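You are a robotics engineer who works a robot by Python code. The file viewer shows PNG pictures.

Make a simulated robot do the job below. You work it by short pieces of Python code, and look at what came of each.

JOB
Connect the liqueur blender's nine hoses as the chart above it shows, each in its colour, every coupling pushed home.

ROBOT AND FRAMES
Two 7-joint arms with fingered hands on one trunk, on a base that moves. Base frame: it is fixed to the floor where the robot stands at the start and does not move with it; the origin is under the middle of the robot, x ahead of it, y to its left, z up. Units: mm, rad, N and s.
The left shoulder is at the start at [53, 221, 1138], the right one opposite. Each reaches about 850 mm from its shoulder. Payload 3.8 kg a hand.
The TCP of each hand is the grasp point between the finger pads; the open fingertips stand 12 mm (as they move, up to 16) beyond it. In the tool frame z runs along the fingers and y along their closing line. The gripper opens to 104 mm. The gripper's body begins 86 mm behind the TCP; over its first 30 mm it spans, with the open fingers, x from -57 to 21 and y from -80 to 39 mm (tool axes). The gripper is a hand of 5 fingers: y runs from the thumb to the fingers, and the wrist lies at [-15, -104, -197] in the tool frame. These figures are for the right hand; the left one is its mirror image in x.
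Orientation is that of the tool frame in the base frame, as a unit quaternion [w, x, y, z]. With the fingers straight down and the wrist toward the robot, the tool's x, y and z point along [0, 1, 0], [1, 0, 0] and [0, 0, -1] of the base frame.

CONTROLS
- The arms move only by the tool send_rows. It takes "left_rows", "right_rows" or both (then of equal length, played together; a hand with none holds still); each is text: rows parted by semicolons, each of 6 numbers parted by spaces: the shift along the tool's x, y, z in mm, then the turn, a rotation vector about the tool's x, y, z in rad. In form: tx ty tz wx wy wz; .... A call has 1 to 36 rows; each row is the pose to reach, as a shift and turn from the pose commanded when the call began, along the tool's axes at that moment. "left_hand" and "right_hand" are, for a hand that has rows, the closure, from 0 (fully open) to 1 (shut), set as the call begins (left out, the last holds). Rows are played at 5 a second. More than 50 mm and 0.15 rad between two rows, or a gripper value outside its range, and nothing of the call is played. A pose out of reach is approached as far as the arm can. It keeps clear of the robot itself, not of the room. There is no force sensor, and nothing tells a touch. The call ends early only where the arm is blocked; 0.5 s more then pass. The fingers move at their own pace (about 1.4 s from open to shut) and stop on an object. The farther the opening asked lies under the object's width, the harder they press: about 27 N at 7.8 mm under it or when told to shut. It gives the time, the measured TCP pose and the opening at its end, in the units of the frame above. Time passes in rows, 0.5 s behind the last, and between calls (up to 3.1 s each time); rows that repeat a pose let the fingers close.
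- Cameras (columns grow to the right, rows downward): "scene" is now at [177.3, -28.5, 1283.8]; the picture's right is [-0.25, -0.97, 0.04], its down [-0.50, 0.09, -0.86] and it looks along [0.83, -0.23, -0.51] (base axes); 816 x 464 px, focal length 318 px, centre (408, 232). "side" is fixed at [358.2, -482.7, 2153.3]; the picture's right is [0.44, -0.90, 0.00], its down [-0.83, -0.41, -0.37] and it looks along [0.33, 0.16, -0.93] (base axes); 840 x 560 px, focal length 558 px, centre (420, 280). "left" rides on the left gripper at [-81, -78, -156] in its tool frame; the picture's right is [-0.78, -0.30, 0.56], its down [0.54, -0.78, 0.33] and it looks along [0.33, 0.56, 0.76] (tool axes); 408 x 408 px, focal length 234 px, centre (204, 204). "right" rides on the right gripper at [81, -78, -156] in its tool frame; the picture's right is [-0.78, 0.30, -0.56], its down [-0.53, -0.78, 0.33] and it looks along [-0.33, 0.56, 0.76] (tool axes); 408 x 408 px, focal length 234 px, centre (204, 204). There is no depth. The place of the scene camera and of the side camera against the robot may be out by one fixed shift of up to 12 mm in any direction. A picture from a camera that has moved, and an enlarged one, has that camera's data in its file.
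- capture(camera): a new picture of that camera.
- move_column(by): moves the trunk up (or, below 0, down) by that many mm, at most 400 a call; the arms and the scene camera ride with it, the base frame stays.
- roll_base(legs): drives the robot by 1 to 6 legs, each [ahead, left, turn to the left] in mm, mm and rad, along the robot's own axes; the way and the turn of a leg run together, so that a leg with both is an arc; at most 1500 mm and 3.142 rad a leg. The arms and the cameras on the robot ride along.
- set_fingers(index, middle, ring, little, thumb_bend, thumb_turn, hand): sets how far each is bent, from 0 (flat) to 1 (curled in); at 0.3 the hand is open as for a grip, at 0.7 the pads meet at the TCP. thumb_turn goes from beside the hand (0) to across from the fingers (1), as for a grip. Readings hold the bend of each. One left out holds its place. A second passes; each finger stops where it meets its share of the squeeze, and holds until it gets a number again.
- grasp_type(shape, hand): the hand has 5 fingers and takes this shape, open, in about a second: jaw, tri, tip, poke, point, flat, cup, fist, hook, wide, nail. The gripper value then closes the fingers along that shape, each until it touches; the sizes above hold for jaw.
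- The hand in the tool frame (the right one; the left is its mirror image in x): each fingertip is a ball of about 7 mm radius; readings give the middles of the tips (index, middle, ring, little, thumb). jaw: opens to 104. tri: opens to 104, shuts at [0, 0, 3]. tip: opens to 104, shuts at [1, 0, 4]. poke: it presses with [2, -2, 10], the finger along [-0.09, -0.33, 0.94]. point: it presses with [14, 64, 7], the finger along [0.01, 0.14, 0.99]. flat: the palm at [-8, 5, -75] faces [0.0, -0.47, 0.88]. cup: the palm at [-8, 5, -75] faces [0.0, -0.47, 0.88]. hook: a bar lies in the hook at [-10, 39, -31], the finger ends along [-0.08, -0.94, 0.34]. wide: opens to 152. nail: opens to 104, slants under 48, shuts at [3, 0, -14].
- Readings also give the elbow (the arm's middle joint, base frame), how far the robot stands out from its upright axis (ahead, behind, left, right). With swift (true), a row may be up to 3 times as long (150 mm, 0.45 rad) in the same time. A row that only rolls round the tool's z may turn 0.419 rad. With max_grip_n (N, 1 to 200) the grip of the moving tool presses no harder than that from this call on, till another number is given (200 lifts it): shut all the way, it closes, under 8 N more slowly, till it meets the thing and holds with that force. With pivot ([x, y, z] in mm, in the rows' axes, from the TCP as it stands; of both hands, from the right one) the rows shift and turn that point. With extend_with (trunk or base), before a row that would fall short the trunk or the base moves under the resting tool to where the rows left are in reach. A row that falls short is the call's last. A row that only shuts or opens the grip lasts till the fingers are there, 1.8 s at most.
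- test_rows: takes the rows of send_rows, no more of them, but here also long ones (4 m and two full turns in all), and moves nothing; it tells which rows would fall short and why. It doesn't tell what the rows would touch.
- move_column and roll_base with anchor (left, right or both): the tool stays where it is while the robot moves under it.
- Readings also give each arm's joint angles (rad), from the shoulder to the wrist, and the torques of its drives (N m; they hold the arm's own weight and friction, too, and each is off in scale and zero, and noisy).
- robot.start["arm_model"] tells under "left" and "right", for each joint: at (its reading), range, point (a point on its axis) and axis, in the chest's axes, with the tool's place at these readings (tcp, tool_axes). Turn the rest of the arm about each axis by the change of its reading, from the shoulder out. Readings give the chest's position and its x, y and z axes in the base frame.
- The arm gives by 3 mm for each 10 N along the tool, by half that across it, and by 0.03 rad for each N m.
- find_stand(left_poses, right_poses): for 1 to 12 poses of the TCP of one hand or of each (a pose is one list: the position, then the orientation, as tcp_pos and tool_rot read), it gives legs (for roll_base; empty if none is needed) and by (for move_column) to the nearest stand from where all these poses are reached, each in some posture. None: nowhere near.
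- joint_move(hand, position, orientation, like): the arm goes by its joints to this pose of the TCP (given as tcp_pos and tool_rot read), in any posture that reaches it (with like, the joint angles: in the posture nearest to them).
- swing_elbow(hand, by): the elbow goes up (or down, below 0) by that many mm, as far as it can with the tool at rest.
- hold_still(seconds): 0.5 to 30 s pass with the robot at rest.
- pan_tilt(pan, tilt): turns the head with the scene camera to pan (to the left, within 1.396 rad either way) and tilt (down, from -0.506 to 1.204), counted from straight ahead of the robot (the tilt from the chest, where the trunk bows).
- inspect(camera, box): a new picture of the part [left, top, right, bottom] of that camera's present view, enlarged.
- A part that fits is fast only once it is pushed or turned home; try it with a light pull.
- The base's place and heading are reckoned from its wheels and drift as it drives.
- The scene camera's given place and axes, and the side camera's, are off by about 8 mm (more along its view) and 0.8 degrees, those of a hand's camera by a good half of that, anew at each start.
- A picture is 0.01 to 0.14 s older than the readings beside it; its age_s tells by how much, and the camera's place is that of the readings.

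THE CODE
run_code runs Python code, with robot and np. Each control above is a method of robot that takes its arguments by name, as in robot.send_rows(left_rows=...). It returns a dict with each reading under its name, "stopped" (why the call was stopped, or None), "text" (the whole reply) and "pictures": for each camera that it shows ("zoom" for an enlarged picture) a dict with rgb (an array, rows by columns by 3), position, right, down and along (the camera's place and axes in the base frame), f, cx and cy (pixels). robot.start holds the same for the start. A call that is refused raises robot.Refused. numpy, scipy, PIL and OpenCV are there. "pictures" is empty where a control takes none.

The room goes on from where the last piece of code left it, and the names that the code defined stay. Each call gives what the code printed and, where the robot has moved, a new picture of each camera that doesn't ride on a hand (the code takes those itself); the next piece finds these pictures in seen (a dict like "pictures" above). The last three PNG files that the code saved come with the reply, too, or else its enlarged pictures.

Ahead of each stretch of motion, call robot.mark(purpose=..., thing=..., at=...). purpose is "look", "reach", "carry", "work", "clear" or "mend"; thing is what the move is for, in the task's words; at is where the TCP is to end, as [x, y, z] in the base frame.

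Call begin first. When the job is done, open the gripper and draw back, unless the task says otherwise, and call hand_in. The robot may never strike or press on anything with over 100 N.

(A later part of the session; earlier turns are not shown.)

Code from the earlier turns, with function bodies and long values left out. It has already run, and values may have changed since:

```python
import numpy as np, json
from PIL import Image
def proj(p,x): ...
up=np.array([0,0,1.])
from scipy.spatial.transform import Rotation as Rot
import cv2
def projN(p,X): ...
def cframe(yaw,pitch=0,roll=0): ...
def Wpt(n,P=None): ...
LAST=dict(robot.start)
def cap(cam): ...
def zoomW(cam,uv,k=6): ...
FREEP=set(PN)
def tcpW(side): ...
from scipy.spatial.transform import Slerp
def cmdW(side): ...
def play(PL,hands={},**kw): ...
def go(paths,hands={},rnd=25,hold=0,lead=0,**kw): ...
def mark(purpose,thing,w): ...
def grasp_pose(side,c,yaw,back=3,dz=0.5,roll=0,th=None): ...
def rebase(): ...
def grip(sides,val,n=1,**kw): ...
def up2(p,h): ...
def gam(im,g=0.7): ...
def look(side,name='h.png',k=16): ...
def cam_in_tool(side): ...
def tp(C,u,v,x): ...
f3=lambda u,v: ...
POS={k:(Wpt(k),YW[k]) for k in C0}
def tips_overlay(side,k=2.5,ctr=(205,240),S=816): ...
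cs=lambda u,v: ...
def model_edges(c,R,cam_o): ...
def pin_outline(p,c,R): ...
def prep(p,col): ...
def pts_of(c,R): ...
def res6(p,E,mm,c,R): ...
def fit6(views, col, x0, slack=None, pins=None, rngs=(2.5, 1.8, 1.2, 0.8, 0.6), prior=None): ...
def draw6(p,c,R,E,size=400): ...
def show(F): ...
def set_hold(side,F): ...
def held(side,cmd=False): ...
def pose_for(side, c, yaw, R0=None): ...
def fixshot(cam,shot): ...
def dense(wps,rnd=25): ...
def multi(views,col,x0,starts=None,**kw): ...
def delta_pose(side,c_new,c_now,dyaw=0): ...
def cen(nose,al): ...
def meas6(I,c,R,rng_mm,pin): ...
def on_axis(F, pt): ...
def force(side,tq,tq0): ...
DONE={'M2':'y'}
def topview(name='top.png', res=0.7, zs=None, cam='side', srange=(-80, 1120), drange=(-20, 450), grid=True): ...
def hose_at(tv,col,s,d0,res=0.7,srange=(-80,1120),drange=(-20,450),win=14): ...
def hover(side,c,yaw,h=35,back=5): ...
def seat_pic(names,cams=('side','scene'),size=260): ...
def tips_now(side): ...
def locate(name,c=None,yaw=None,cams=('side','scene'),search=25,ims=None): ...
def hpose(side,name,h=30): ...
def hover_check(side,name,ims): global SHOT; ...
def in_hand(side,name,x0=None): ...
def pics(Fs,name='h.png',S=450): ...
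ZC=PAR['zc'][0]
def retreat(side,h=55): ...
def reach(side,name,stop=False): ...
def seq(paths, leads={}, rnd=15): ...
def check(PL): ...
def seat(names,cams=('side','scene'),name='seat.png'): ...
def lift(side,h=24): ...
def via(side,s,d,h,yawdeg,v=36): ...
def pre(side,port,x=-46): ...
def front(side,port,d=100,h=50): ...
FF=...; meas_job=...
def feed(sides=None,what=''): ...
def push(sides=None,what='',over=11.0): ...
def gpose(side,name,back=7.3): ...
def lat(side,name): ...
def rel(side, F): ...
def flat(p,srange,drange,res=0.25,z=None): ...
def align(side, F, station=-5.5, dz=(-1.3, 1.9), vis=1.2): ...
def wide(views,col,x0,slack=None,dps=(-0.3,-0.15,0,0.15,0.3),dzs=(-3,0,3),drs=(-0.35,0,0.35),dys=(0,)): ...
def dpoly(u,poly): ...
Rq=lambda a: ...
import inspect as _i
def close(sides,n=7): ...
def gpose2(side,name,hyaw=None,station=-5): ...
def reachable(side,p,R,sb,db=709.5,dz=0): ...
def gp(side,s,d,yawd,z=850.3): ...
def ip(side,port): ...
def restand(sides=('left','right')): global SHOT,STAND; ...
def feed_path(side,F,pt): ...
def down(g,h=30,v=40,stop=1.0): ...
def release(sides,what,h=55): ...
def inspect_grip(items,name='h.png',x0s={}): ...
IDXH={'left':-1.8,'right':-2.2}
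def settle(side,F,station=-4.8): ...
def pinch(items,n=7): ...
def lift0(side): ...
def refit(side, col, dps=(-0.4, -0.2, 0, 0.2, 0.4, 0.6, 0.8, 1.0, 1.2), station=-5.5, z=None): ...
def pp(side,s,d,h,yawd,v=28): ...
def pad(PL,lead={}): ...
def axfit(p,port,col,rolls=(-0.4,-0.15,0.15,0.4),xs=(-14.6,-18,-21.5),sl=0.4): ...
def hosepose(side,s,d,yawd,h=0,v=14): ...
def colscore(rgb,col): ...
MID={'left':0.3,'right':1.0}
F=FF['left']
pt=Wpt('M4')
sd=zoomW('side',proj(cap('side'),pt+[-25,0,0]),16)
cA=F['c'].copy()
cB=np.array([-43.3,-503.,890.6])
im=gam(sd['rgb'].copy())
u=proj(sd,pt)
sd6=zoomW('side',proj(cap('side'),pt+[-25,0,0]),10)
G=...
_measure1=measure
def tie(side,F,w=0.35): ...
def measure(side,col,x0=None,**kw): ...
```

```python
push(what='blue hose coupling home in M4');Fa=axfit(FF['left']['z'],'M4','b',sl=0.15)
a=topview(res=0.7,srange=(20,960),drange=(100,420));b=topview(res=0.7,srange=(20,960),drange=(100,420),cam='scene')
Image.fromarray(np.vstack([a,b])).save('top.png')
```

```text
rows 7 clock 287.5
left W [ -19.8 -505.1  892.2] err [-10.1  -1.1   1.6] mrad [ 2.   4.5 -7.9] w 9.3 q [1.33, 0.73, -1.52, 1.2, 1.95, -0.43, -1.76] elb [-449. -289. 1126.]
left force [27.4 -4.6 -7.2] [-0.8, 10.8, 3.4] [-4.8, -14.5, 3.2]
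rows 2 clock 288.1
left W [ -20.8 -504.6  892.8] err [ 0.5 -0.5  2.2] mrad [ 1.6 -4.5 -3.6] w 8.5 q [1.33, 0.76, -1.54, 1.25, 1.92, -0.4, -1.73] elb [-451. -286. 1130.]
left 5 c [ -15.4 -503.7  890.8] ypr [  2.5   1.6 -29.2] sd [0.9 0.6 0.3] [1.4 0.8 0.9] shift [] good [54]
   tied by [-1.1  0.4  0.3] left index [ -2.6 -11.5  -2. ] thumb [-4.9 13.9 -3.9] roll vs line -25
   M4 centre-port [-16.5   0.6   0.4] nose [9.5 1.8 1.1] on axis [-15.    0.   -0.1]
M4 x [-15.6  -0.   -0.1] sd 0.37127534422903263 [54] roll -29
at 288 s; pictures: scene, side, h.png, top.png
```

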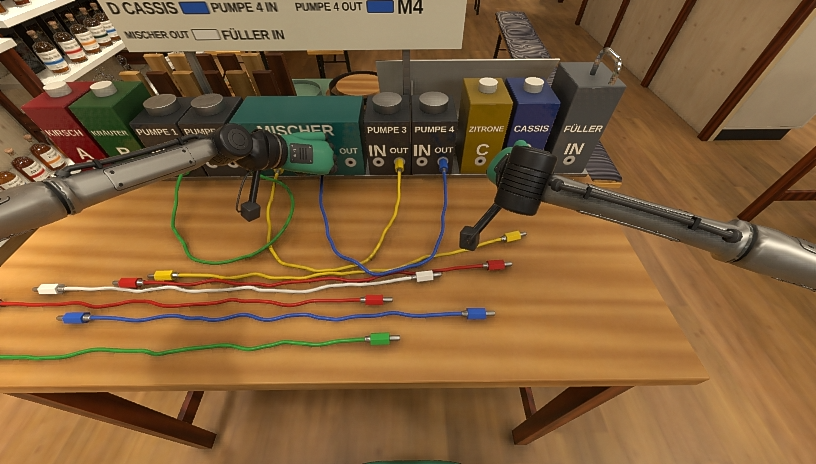

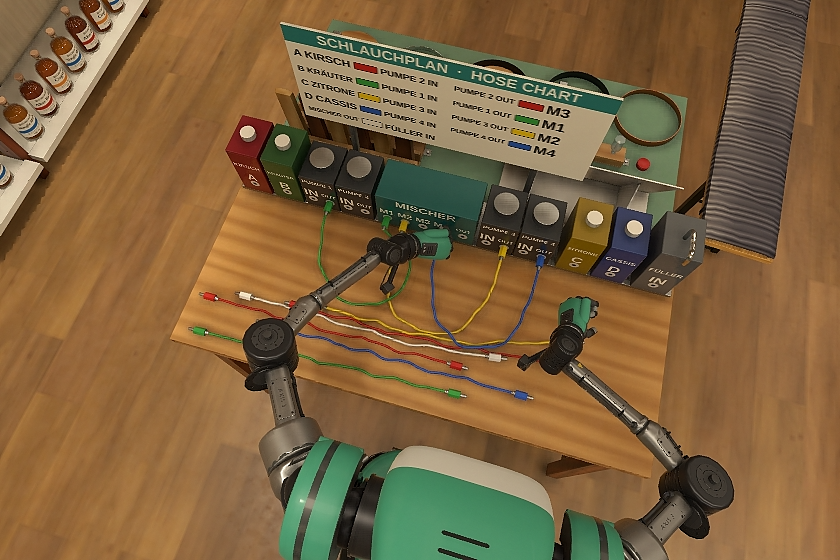

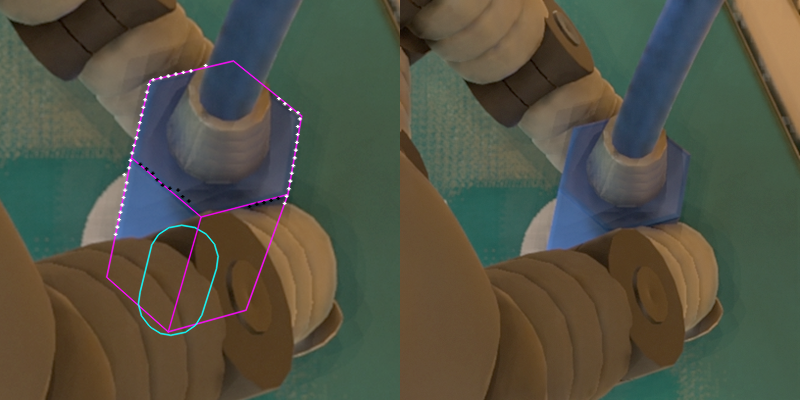

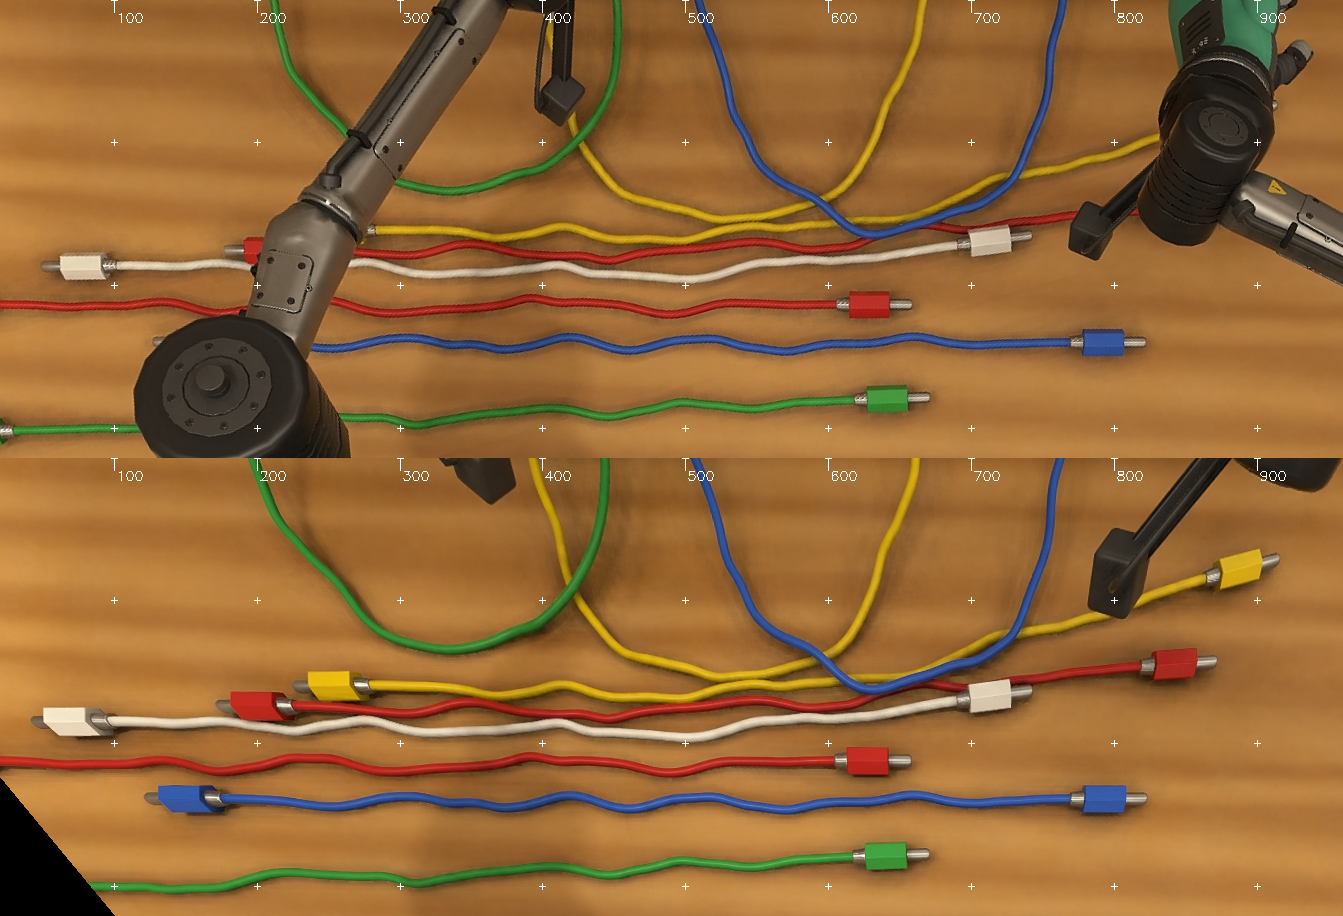

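```python
DONE['M4']='b';FREEP.discard('M4')
ims=[];locate('y2L',[-261,-256,ZC],np.radians(90),cams=('scene',),ims=ims);locate('y2R',[-179,-888,ZC],np.radians(-75),cams=('scene',),ims=ims)
z1=zoomW('scene',proj(cap('scene'),POS['y2L'][0]),5);f1=flat(z1,(170,350),(190,330),0.25)
Image.fromarray(np.hstack([cv2.resize(np.vstack(ims),(280,560)),f1])).save('h.png')
def plan2(paths,sm=2.0,wmax=0.125):
    # both hands pass their waypoints together
    S=list(paths);W={s:[cmdW(s)]+[w[:2] for w in paths[s]] for s in S};T=[0.]
    for i in range(len(paths[S[0]])):
        T.append(T[-1]+max(max(np.linalg.norm(W[s][i+1][0]-W[s][i][0])/paths[s][i][2],np.linalg.norm(Rot.from_matrix(W[s][i+1][1]@W[s][i][1].T).as_rotvec())/wmax,0.3) for s in S))
    T=np.array(T);n=int(np.ceil(T[-1]+sm/2));out={}
    for s in S:
        sl=Slerp(T,Rot.from_matrix([w[1] for w in W[s]]));P=np.array([w[0] for w in W[s]]);L=[]
        for k in range(1,n+1):
            t=k/n*(T[-1]+sm/2);hw=min(sm/2,t*0.7);tt=np.clip(t+np.linspace(-hw,hw,9),0,T[-1])
            L.append((np.array([np.interp(tt,T,P[:,j]).mean() for j in range(3)]),sl(tt).mean().as_matrix()))
        out[s]=L
    return out
```

```text
y2L scene [-262.4 -261.1  848.9] 90.8 [177]
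y2R scene [-181.9 -883.1  848.9] -74.7 [151]
at 288 s; pictures: h.png
```

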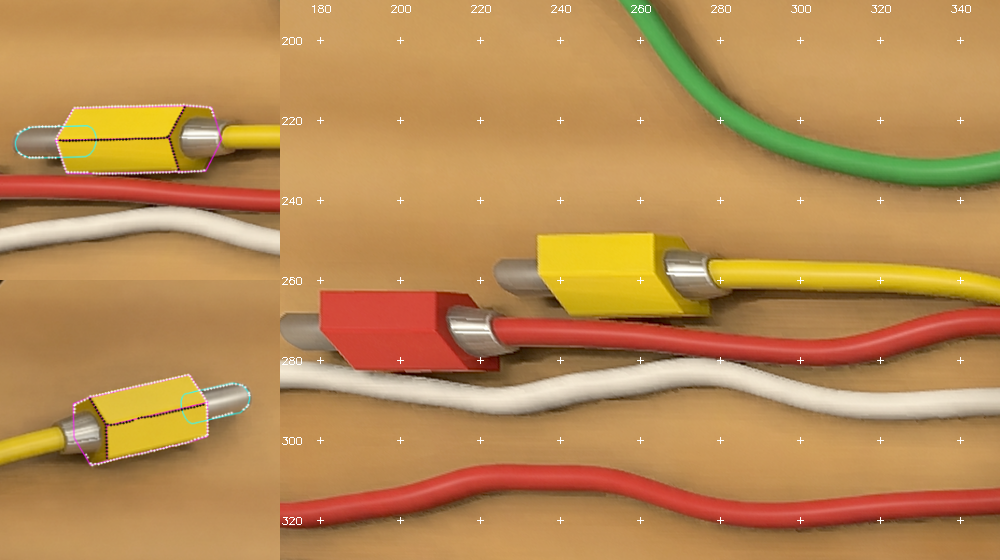

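```python
release(['left'],'blue hose coupling in M4')
gR=gpose2('right','y2R')
wl=[pp('left',330,215,75,68,45),pp('left',268,259,30,91,36),pp('left',266,260,6,91,10),pp('left',266,237.7,6,91,7)]
PL=seq({'left':wl,'right':down(gR)},rnd=5)
if check(PL):
    mark('reach','yellow hose couplings',wl[-1][0]);play(PL,{'left':1-26/104})
    POS['y2L']=(np.array([-244.4,-261,ZC]),np.radians(88));IT={'left':'y2L','right':'y2R'};inspect_grip(IT)
```

```text
rows 8 clock 290.9
left W [ -87.2 -489.4  946.8] err [-0.9 -0.4  1.2] mrad [-2.7 -6.5 -0.4] w 31.7 q [1.57, 1.01, -1.77, 1.74, 1.0, -0.38, -0.55] elb [-496. -233. 1183.]
18 rows: every row is in reach
rows 18 clock 295.0
left W [-236.4 -268.2  857.4] err [0.7 0.2 0.4] mrad [-2.4 -2.2 -2.5] w 26.7 q [1.2, 1.2, -1.64, 1.96, 0.22, -1.41, 0.83] elb [-556. -203. 1142.]
right W [-183.4 -874.6  852.9] err [-0.1  1.2  1.9] mrad [ 1.3 -2.3  5.7] w 29.2 q [1.01, 0.64, -1.42, 1.8, 0.05, -1.59, 0.62] elb [ -470. -1056.  1056.]
c [-241.9 -262.   848.5] ypr [81.   0.1  0.7] sd [0.3 0.6 0.2] [0.4 0.2 0.7] shift [] good [73]
   in tool [-2.5 -5.1 10.8]
left index [  1.3 -24.6   5.5] thumb [-7.4 14.8  8.5] roll vs line -4
c [-183.5 -883.8  848.8] ypr [-75.   -0.   -0.7] sd [0.4 0.5 0.2] [0.2 0.2 0.6] shift [] good [73]
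   in tool [-2.9 -2.4  9.3]
right index [-6.4 24.2  0.2] thumb [ -7.4 -21.2   2.7] roll vs line 3
at 295 s; pictures: scene, side, h.png
```

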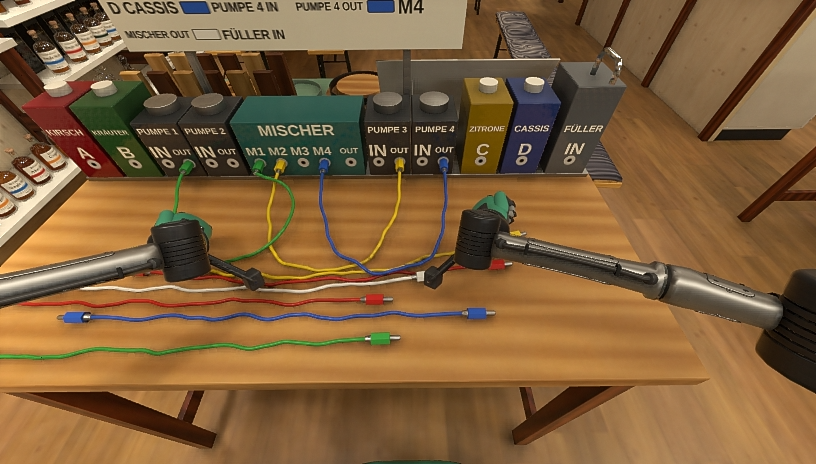

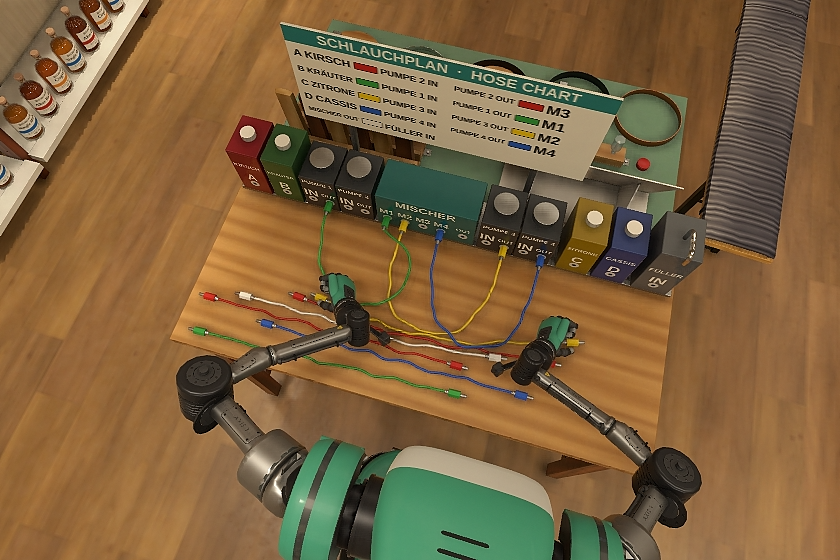

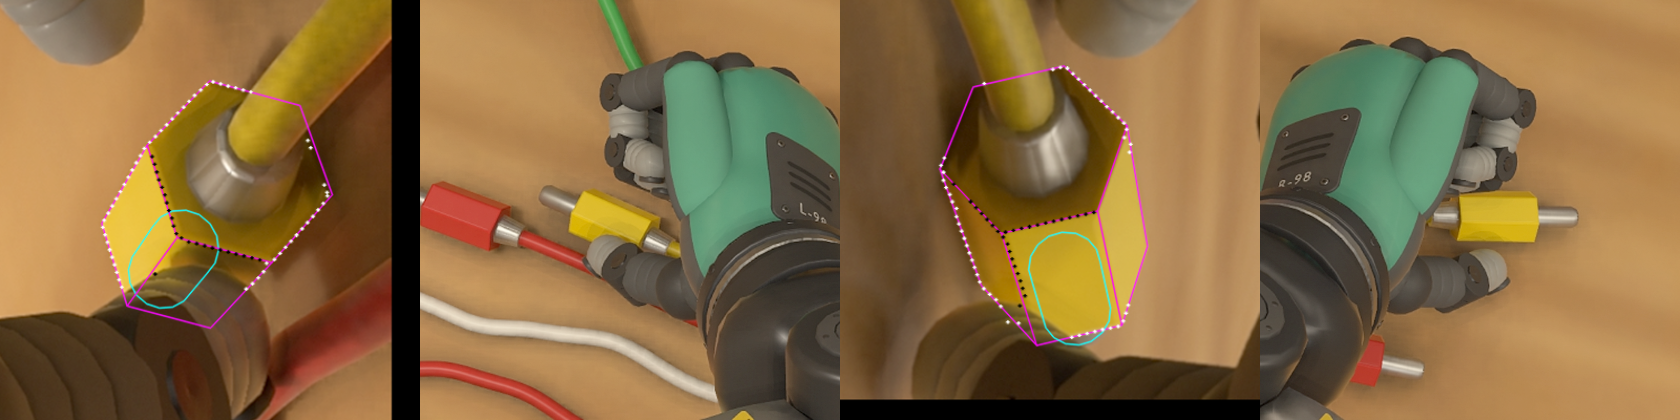

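```python
p,R=cmdW('left');mark('mend','red hose beside the yellow coupling',p+[-11,0,0])
go({'left':[(p+[-11,0,-0.8],R,3.5)]},{'left':1-40/104},hold=1)
POS['y2L']=(FF['left']['c'].copy(),FF['left']['x'][3]);inspect_grip({'left':'y2L'})
```

```text
rows 5 clock 296.4
left W [-245.7 -268.4  856.2] err [ 2.3 -0.1 -0. ] mrad [-2.4 -2.2 -2.5] w 38.6 q [1.19, 1.23, -1.65, 2.0, 0.21, -1.42, 0.85] elb [-561. -198. 1144.]
c [-241.8 -261.3  849.5] ypr [80.7  0.2 -0. ] sd [0.3 0.7 0.2] [0.2 0.2 0.5] shift [] good [95]
   in tool [-0.   4.3  9.6]
left index [  0.6 -23.    3. ] thumb [-9.9 31.5  5.3] roll vs line -2
at 296 s; pictures: scene, side, h.png
```

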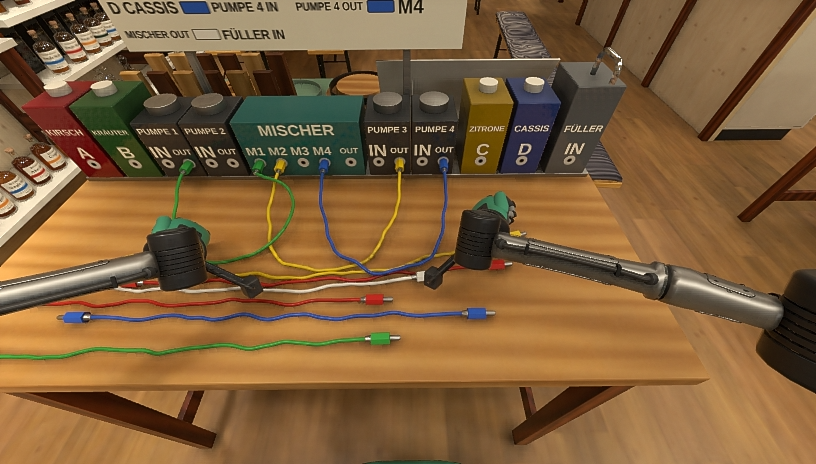

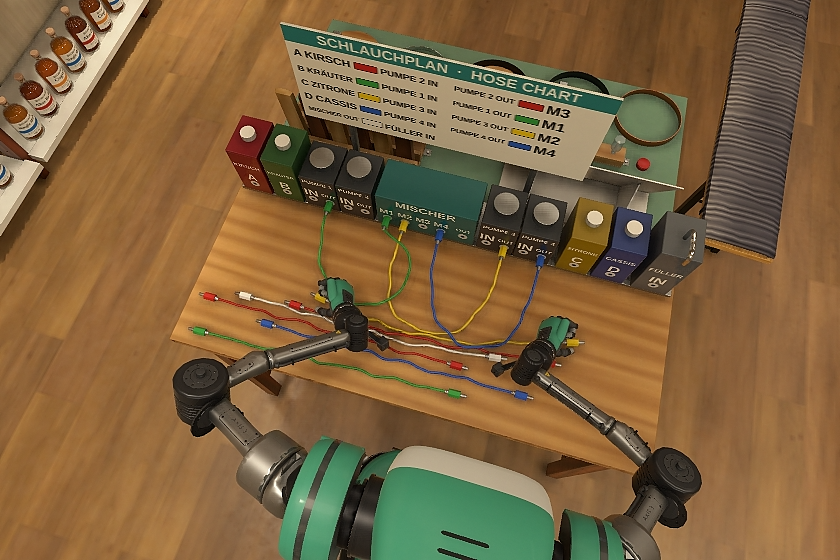

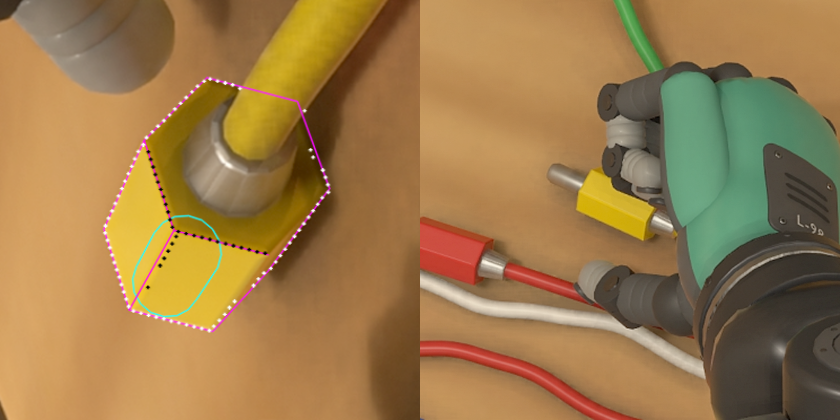

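```python
POS['y2L']=(np.r_[FF['left']['c'][:2],ZC],FF['left']['x'][3]);gL=gpose2('left','y2L')
p,R=cmdW('left');mark('reach','yellow hose coupling',gL[0]);go({'left':[(p+up*9,R,9)]})
go({'left':[(gL[0]+up*15,gL[1],6),(gL[0]+up*1,gL[1],7)]},{'left':1-26/104},rnd=4)
inspect_grip(IT)
```

```text
rows 2 clock 297.2
left W [-247.4 -268.5  865.7] err [ 0.7 -0.1  0.5] mrad [-2.4 -2.2 -2.5] w 39.2 q [1.2, 1.24, -1.63, 2.01, 0.22, -1.43, 0.83] elb [-561. -196. 1146.]
rows 12 clock 299.9
left W [-243.  -268.1  852.1] err [-0.6  0.6  0.8] mrad [ 3.  -1.3  4.1] w 25.2 q [1.16, 1.3, -1.66, 2.03, 0.13, -1.25, 0.78] elb [-580. -191. 1148.]
c [-242.3 -263.   849. ] ypr [80.6 -0.  -0.4] sd [0.3 0.6 0.2] [0.3 0.2 0.6] shift [] good [92]
   in tool [1.1 0.1 5.9]
left index [ -1.5 -20.2  -0.3] thumb [-3.2 20.4  3.1] roll vs line -5
c [-183.5 -883.8  848.8] ypr [-75.  -0.  -1.] sd [0.4 0.5 0.2] [0.2 0.2 0.6] shift [] good [75]
   in tool [-3.1 -2.2  9.2]
right index [-6.4 24.1 -0.1] thumb [ -7.4 -21.4   2.6] roll vs line 2
at 300 s; pictures: scene, side, h.png
```

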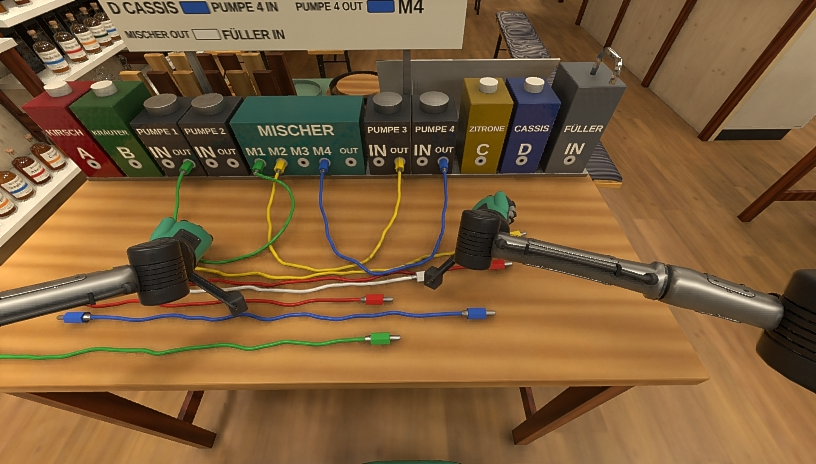

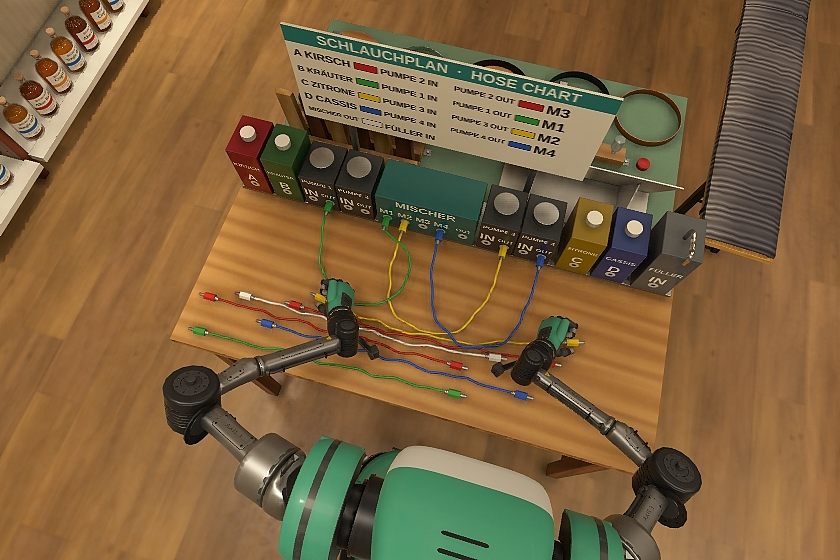

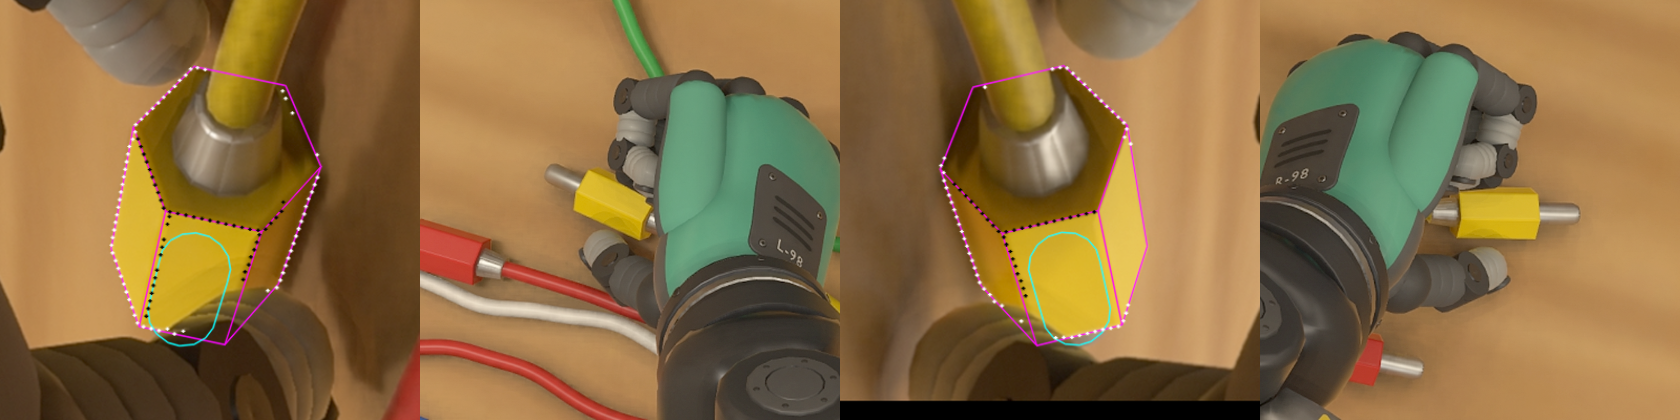

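```python
def settle(side,F,station=-4.8):
    t,R=tcpW(side);T=[t+R@np.array(LAST[side+'_fingertips'][i]) for i in(0,4)];Q=cframe(F['x'][3]);L=[Q.T@(x-F['c']) for x in T];m=(L[0]+L[1])/2
    d=Q@np.array([0.5*(station-m[0]),-0.7*m[1],np.clip(IDXH[side]-L[0][2],-4,1)]);p,Rc=cmdW(side);print(side,'trim',d);return p+d,Rc
def hold_check(items,name='h.png'):
    row=[]
    for s,n in items.items():
        F=refit(s,n[0],dps=(-0.15,0,0.15,0.3,0.5,0.8),station=-4.5);sd=zoomW('side',proj(cap('side'),tcpW(s)[0]),9);row+=[cv2.resize(F['ims'][0],(420,420)),gam(cv2.resize(sd['rgb'][:,140:700],(420,420)))]
    Image.fromarray(np.hstack(row)).save(name)
def pinch(items,n=7):
    PL={s:[settle(s,FF[s])]*n for s in items};play(PL,{s:1.0 for s in items},max_grip_n=7)
    for s in items: print(s,LAST[s+'_fingertips'][0],LAST[s+'_fingertips'][4])
    hold_check(items)
pinch(IT)
```

```text
left trim [-0.1 -1.2 -1.5]
right trim [-0.6 -1.3 -2.1]
rows 7 clock 301.8
left W [-243.  -269.9  851.8] err [-0.4 -0.   2. ] mrad [ 2.4 -5.   5.5] w 16.2 q [1.16, 1.29, -1.66, 2.03, 0.12, -1.26, 0.78] elb [-579. -191. 1147.]
right W [-183.6 -875.3  851.4] err [0.3 1.8 2.5] mrad [ 1.6 -8.6  5.5] w 13.3 q [1.01, 0.64, -1.42, 1.8, 0.04, -1.59, 0.62] elb [ -473. -1060.  1057.]
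left [-1.0, 12.5, 3.9] [0.6, -16.8, 1.8]
right [-0.3, 13.7, 4.1] [-0.4, -16.4, 3.5]
c [-242.6 -264.4  849.2] ypr [79.9  0.1 -6.3] sd [0.5 0.8 0.2] [0.5 0.2 0.8] shift [] good [67]
left index [ -3.1 -12.8  -1.3] thumb [-4.1 16.3  2.5] roll vs line -14
c [-182.4 -883.8  849.4] ypr [-74.5  -0.5   3.9] sd [1.1 1.  0.6] [1.2 1.3 0.8] shift [] good [40]
right index [-5.4 14.7 -1.1] thumb [ -5.7 -15.3   0.5] roll vs line 7
at 302 s; pictures: scene, side, h.png
```

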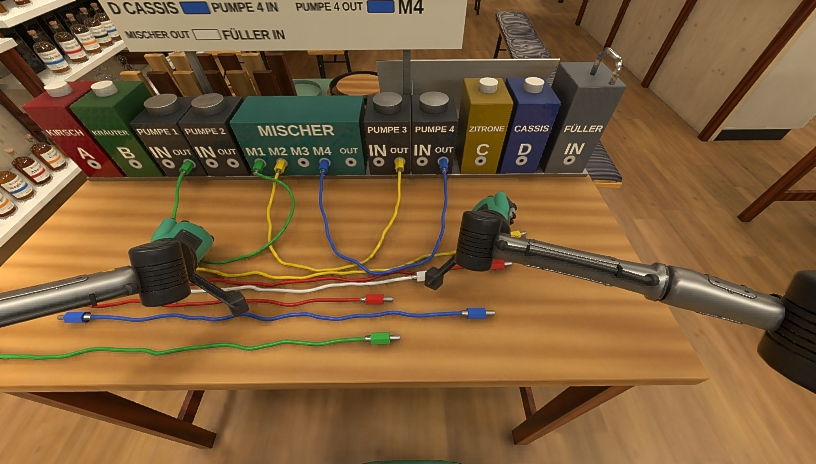

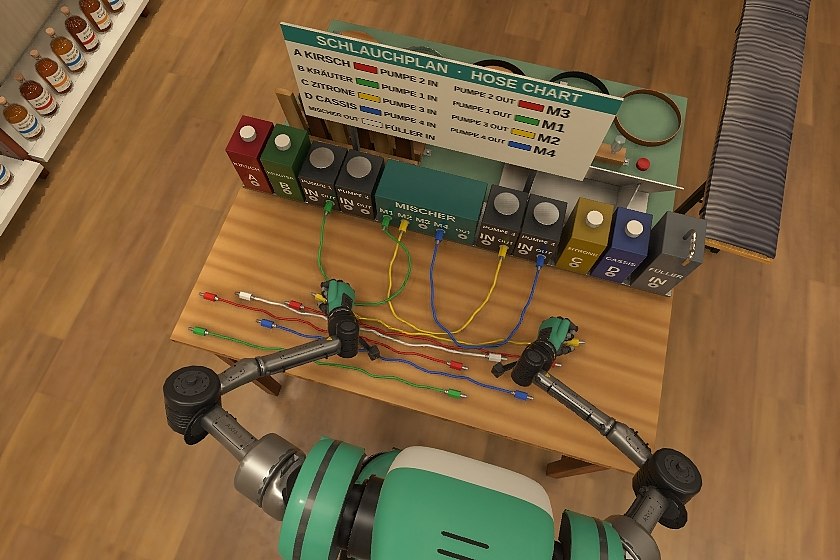

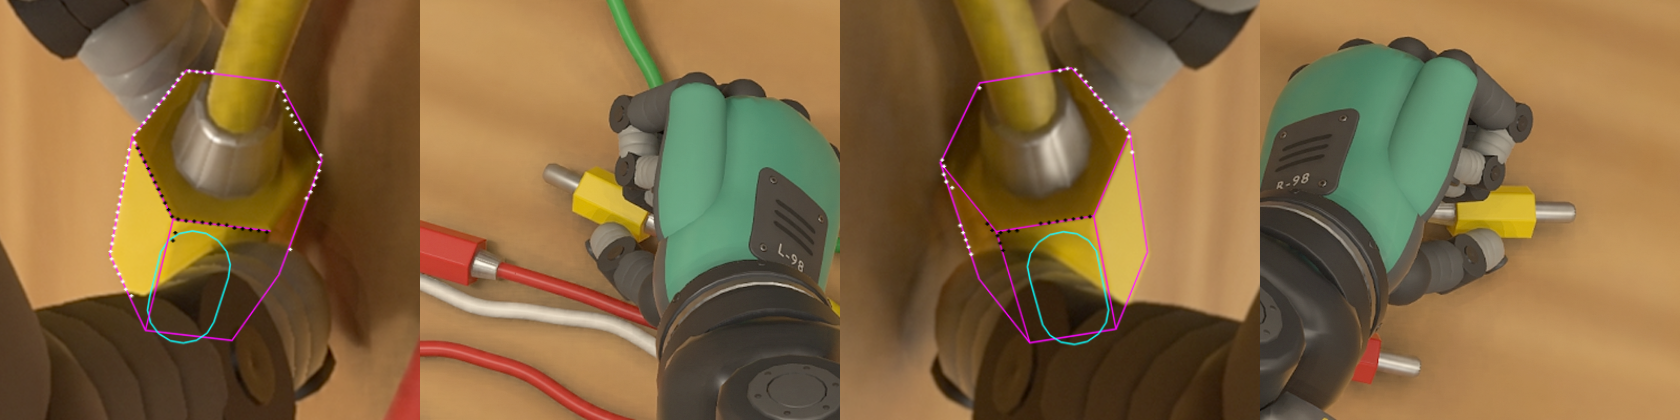

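```python
JOB={'left':('3I','y'),'right':('C','y')}
def pair(sl,dl,sr,dr,h,yl,yr,v=26): 
    print('span %.0f'%np.hypot(sr-sl,dr-dl),end='; ');return via('left',sl,dl,h,yl,v),via('right',sr,dr,h,yr,v)
def two(L): return {'left':[w[0] for w in L],'right':[w[1] for w in L]}
W_=[(lift0('left'),lift0('right')),pair(264,244,885,200,40,84,-82,16),pair(265,255,886,265,68,90,-90,24),pair(266,262,886,318,72,93,-86,22)]
PL=plan2(two(W_))
if check(PL):
    mark('carry','yellow hose',pre('left','3I')[0]);play(PL);hold_check(IT)
    a=topview(res=0.8,srange=(100,1000),drange=(60,420));b=topview(res=0.8,srange=(100,1000),drange=(60,420),cam='scene');Image.fromarray(np.vstack([a,b])).save('top.png')
```

```text
span 623; span 621; span 623; 10 rows: every row is in reach
rows 10 clock 304.4
left W [-261.2 -272.2  924.6] err [ 0.  -0.8  1.1] mrad [-0.4 -6.  -2.9] w 17.0 q [1.25, 1.3, -1.54, 2.14, 0.32, -1.57, 0.77] elb [-576. -190. 1160.]
right W [-320.6 -877.9  922.3] err [-3.1 -0.6 -0.6] mrad [0.4 1.4 1.6] w 13.2 q [1.56, 0.67, -1.93, 2.26, 0.55, -2.01, 1.21] elb [ -429. -1066.  1168.]
c [-261.4 -266.5  922.4] ypr [ 92.7   7.8 -10.2] sd [0.3 0.6 0.2] [0.4 0.2 0.6] shift [] good [81]
left index [ -3.5 -12.3  -1.2] thumb [-4.1 16.9  2.6] roll vs line -18
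c [-321.1 -883.3  921.2] ypr [-85.3   9.9 -48. ] sd [0.5 0.7 0.3] [0.8 0.8 0.8] shift [] good [49]
right index [-3.  12.6 -2. ] thumb [ -3.6 -14.9  -0.3] roll vs line 16
at 305 s; pictures: scene, side, h.png, top.png
```

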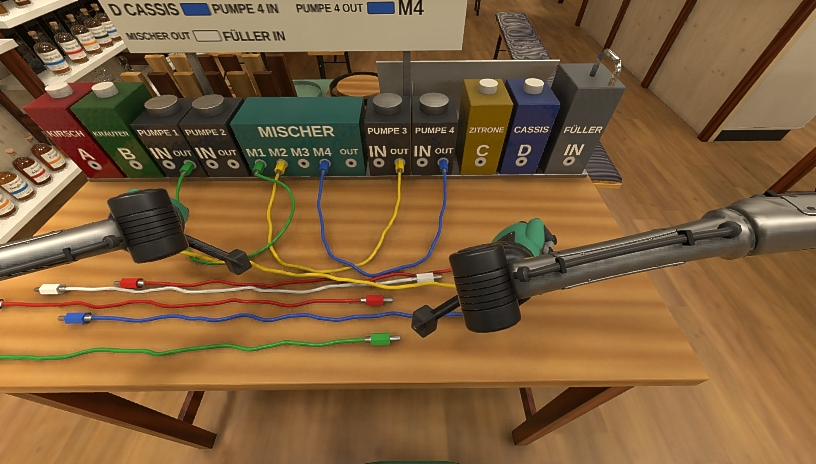

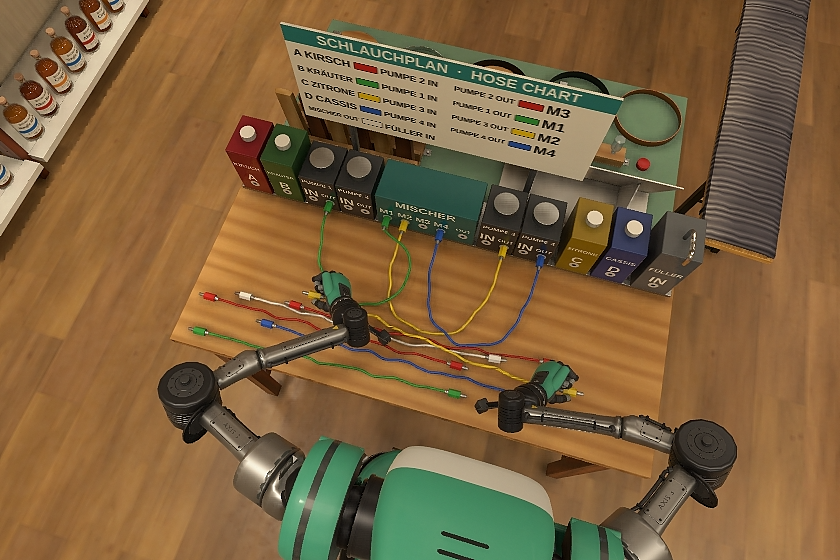

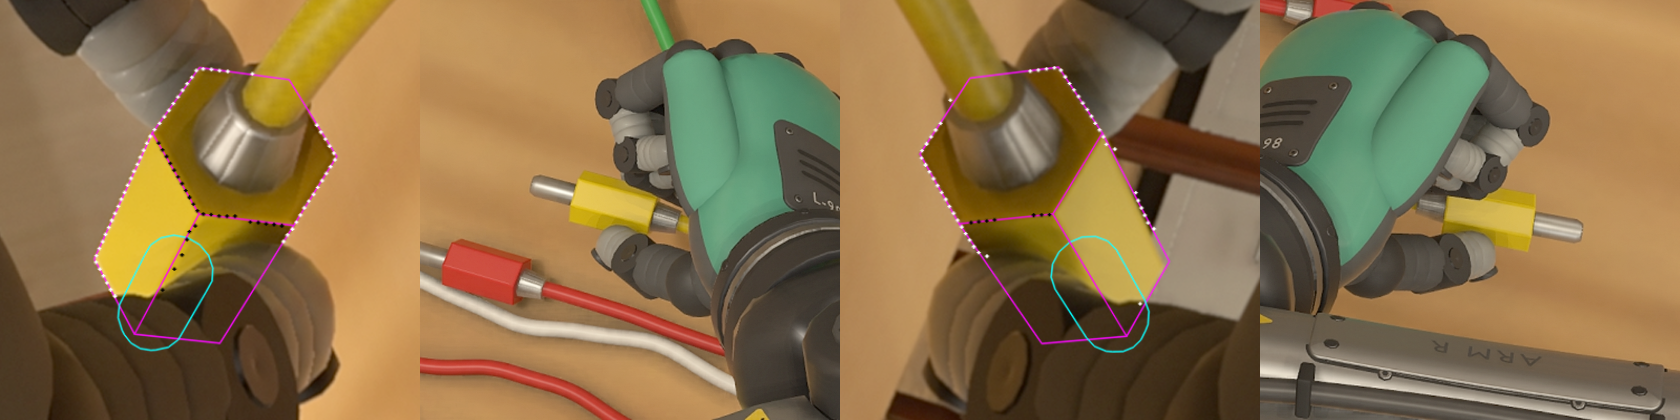

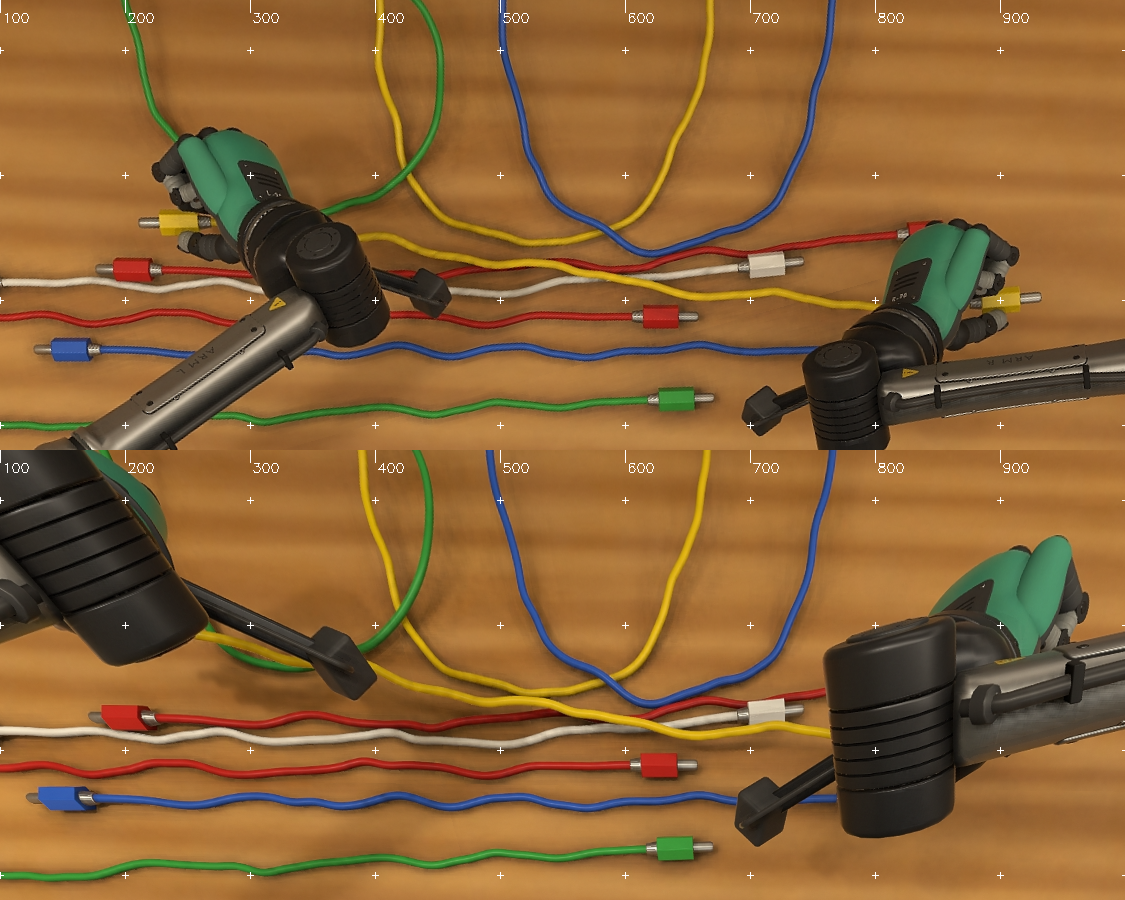

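```python
def conv(mid,L,v=24):
    return [pair(mid-hs,d,mid+hs,d,h,y,-y,v) for hs,d,h,y in L]
sl,sr=-Wpt('3I')[1],-Wpt('C')[1];mid=(sl+sr)/2
W_=[pair(335,225,958,250,88,88,-86,30),pair(420,170,1044,170,80,84,-84,30)]+conv(mid,[(278,140,62,68),(228,104,57,48),(165,80,50,24),(mid-sl,66,44,2)])+[(pre('left','3I'),pre('right','C'))]
PL=plan2(two(W_))
if check(PL):
    mark('carry','yellow hose',pre('left','3I')[0]);play(PL)
    for s in JOB: print(s,LAST[s+'_fingertips'][0],LAST[s+'_fingertips'][4])
    meas_job()
```

```text
span 624; span 624; span 556; span 456; span 330; span 223; 21 rows: every row is in reach
rows 21 clock 309.7
left W [ -52.7 -621.9  893.1] err [-0.9 -0.2  1.2] mrad [ 2.7 -0.1  4. ] w 17.2 q [1.72, 0.52, -2.15, 1.41, 1.05, -0.1, -0.39] elb [-407. -336. 1203.]
right W [ -53.1 -842.5  890.2] err [-1.8  1.5 -0.6] mrad [ 1.1  1.2 -0.4] w 13.4 q [1.85, 0.65, -2.38, 1.41, 0.53, 0.15, 0.16] elb [ -428. -1066.  1230.]
left [-1.7, 13.4, 2.8] [-1.2, -15.9, 3.0]
right [0.5, 11.8, 4.0] [0.7, -15.7, 3.3]
left 2 c [ -44.  -622.2  890.9] ypr [ -0.8  15.6 -17.7] sd [0.8 0.3 0.2] [0.3 0.3 0.5] shift [] good [80]
   tied by [-1.2  0.5  0.3] left index [ -6.3 -13.5  -0.2] thumb [-6.6 15.8  1.5] roll vs line -21
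   with side c [ -43.9 -622.1  891. ] ypr [ -0.4  15.8 -17.6] sd [0.3 0.1 0.1] [0.3 0.3 0.6] shift [-0.3 -0.3] good [76, 27]
   3I centre-port [-43.9  -0.4   0.3] nose [-18.9  -0.6   7.4] on axis [-44.2  -0.3   0.4]
right 2 c [ -48.5 -844.2  885.6] ypr [ 9.7  3.4 14.8] sd [1.2 0.5 0.3] [0.4 0.6 0.7] shift [] good [43]
   tied by [-1.3 -0.5  0.4] right index [ 1.7 13.9  0.5] thumb [ -3.7 -13.    2.4] roll vs line 19
   with side c [ -50.1 -845.1  886.4] ypr [ 9.2  4.1 12.3] sd [0.9 0.3 0.2] [0.3 0.6 1. ] shift [0. 0.] good [44, 3]
   C centre-port [-49.7   0.1  -4.7] nose [-24.1   4.5  -3.2] on axis [-55.2  -2.2  -3.2]
at 310 s; pictures: scene, side, side_left.png, side_right.png, h.png
```

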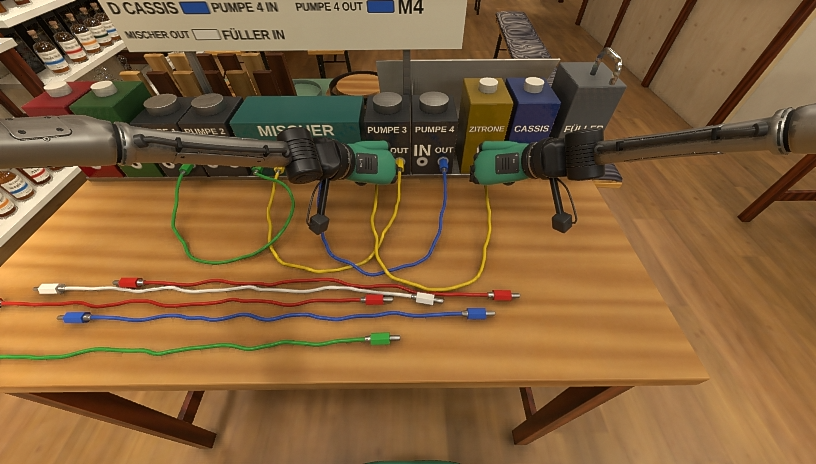

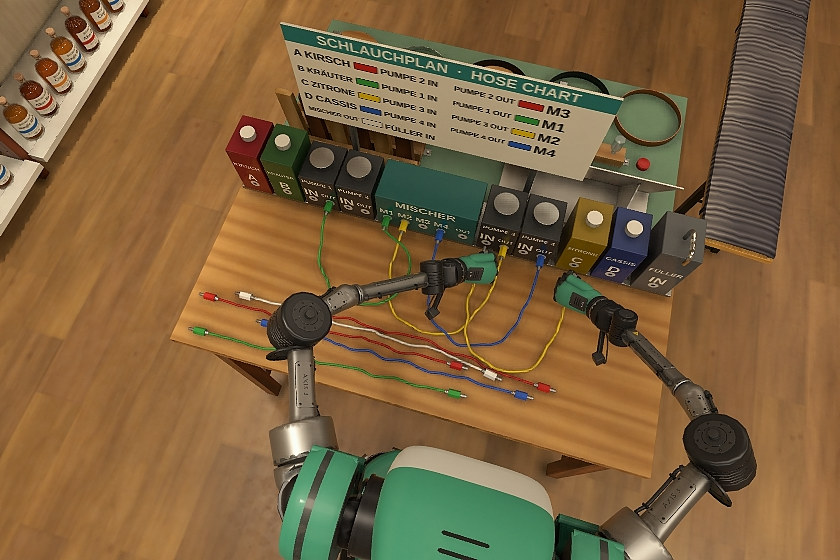

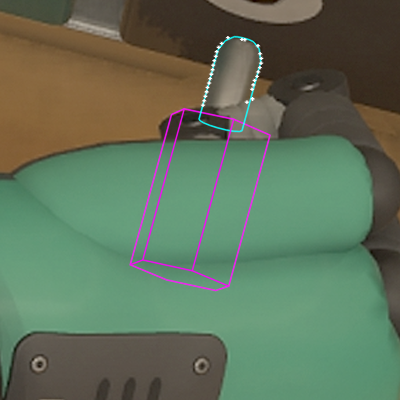

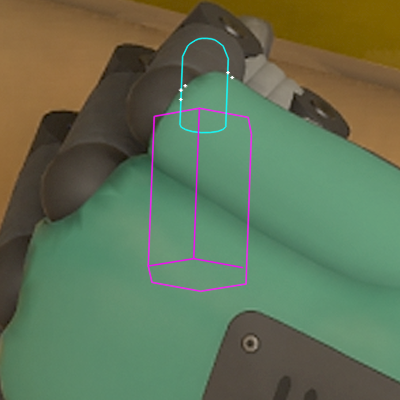

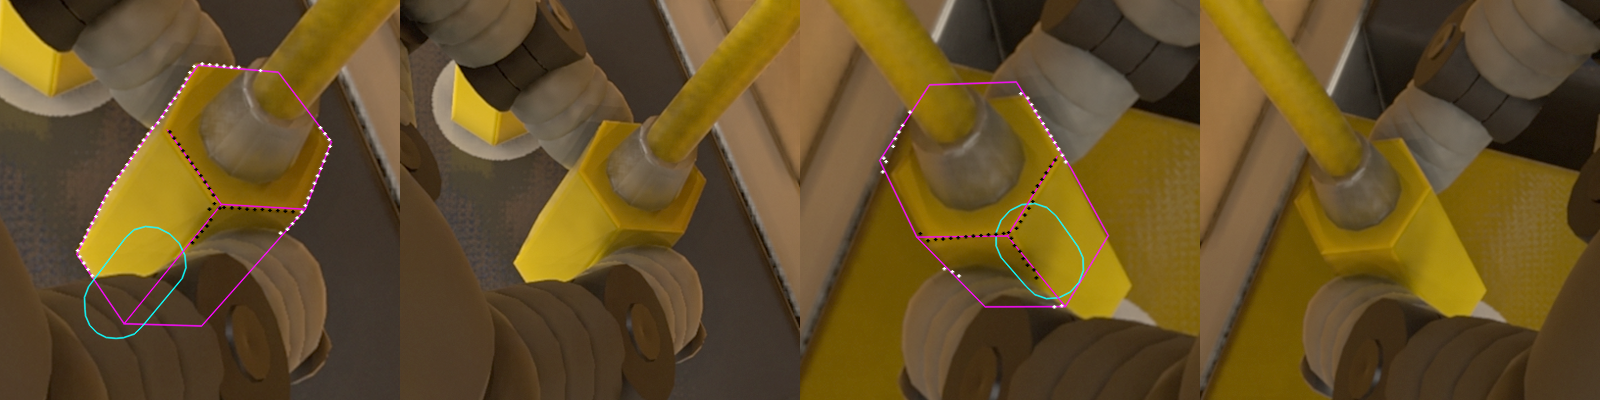

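```python
src=_i.getsource(meas6).replace("*(S(I['sc'],P+n*(1.5+0.3*mm))<0.3);thr=0.05","*((S(I['sc'],P+n*(1.5+0.3*mm))<0.3)|SAME);thr=0.02 if SAME else 0.05")
SAME=False;exec(src);MEAS6_SRC=src
SAMEP={'C':'y','D':'b','A':'r','B':'g','MO':'w','F':'w'}
def meas_job(x0s={},sides=None):
    global SAME
    for s in sides or JOB:
        n,col=JOB[s];pt=Wpt(n);SAME=SAMEP.get(n)==col
        try: F=measure(s,col,x0s.get(s))
        finally: SAME=False
        FF[s]=F;set_hold(s,F);print('  ',n,'centre-port',F['c']-pt,'nose',F['c']+26*F['R'][:,0]-pt,'on axis',on_axis(F,pt))
    pics([FF[s] for s in sides or JOB],S=400)
meas_job(sides=['right']);pics([FF['right']],S=700)
```

```text
right 2 c [ -46.1 -846.1  887.9] ypr [-0.1 11.2 16.5] sd [0.8 0.3 0.2] [0.3 0.3 0.4] shift [] good [87]
   tied by [ 0.5  0.2 -0.1] right index [-5.  15.1 -0.2] thumb [ -5.5 -12.3   1.4] roll vs line 20
   with side c [ -45.2 -845.7  887.7] ypr [ 0.1 11.3 16.5] sd [0.3 0.1 0.1] [0.3 0.3 0.5] shift [-0.2  0. ] good [80, 9]
   C centre-port [-45.6  -1.1  -2.9] nose [-20.1  -1.1   2.1] on axis [-47.1  -1.7  -2.5]
at 310 s; pictures: side_right.png, h.png
```

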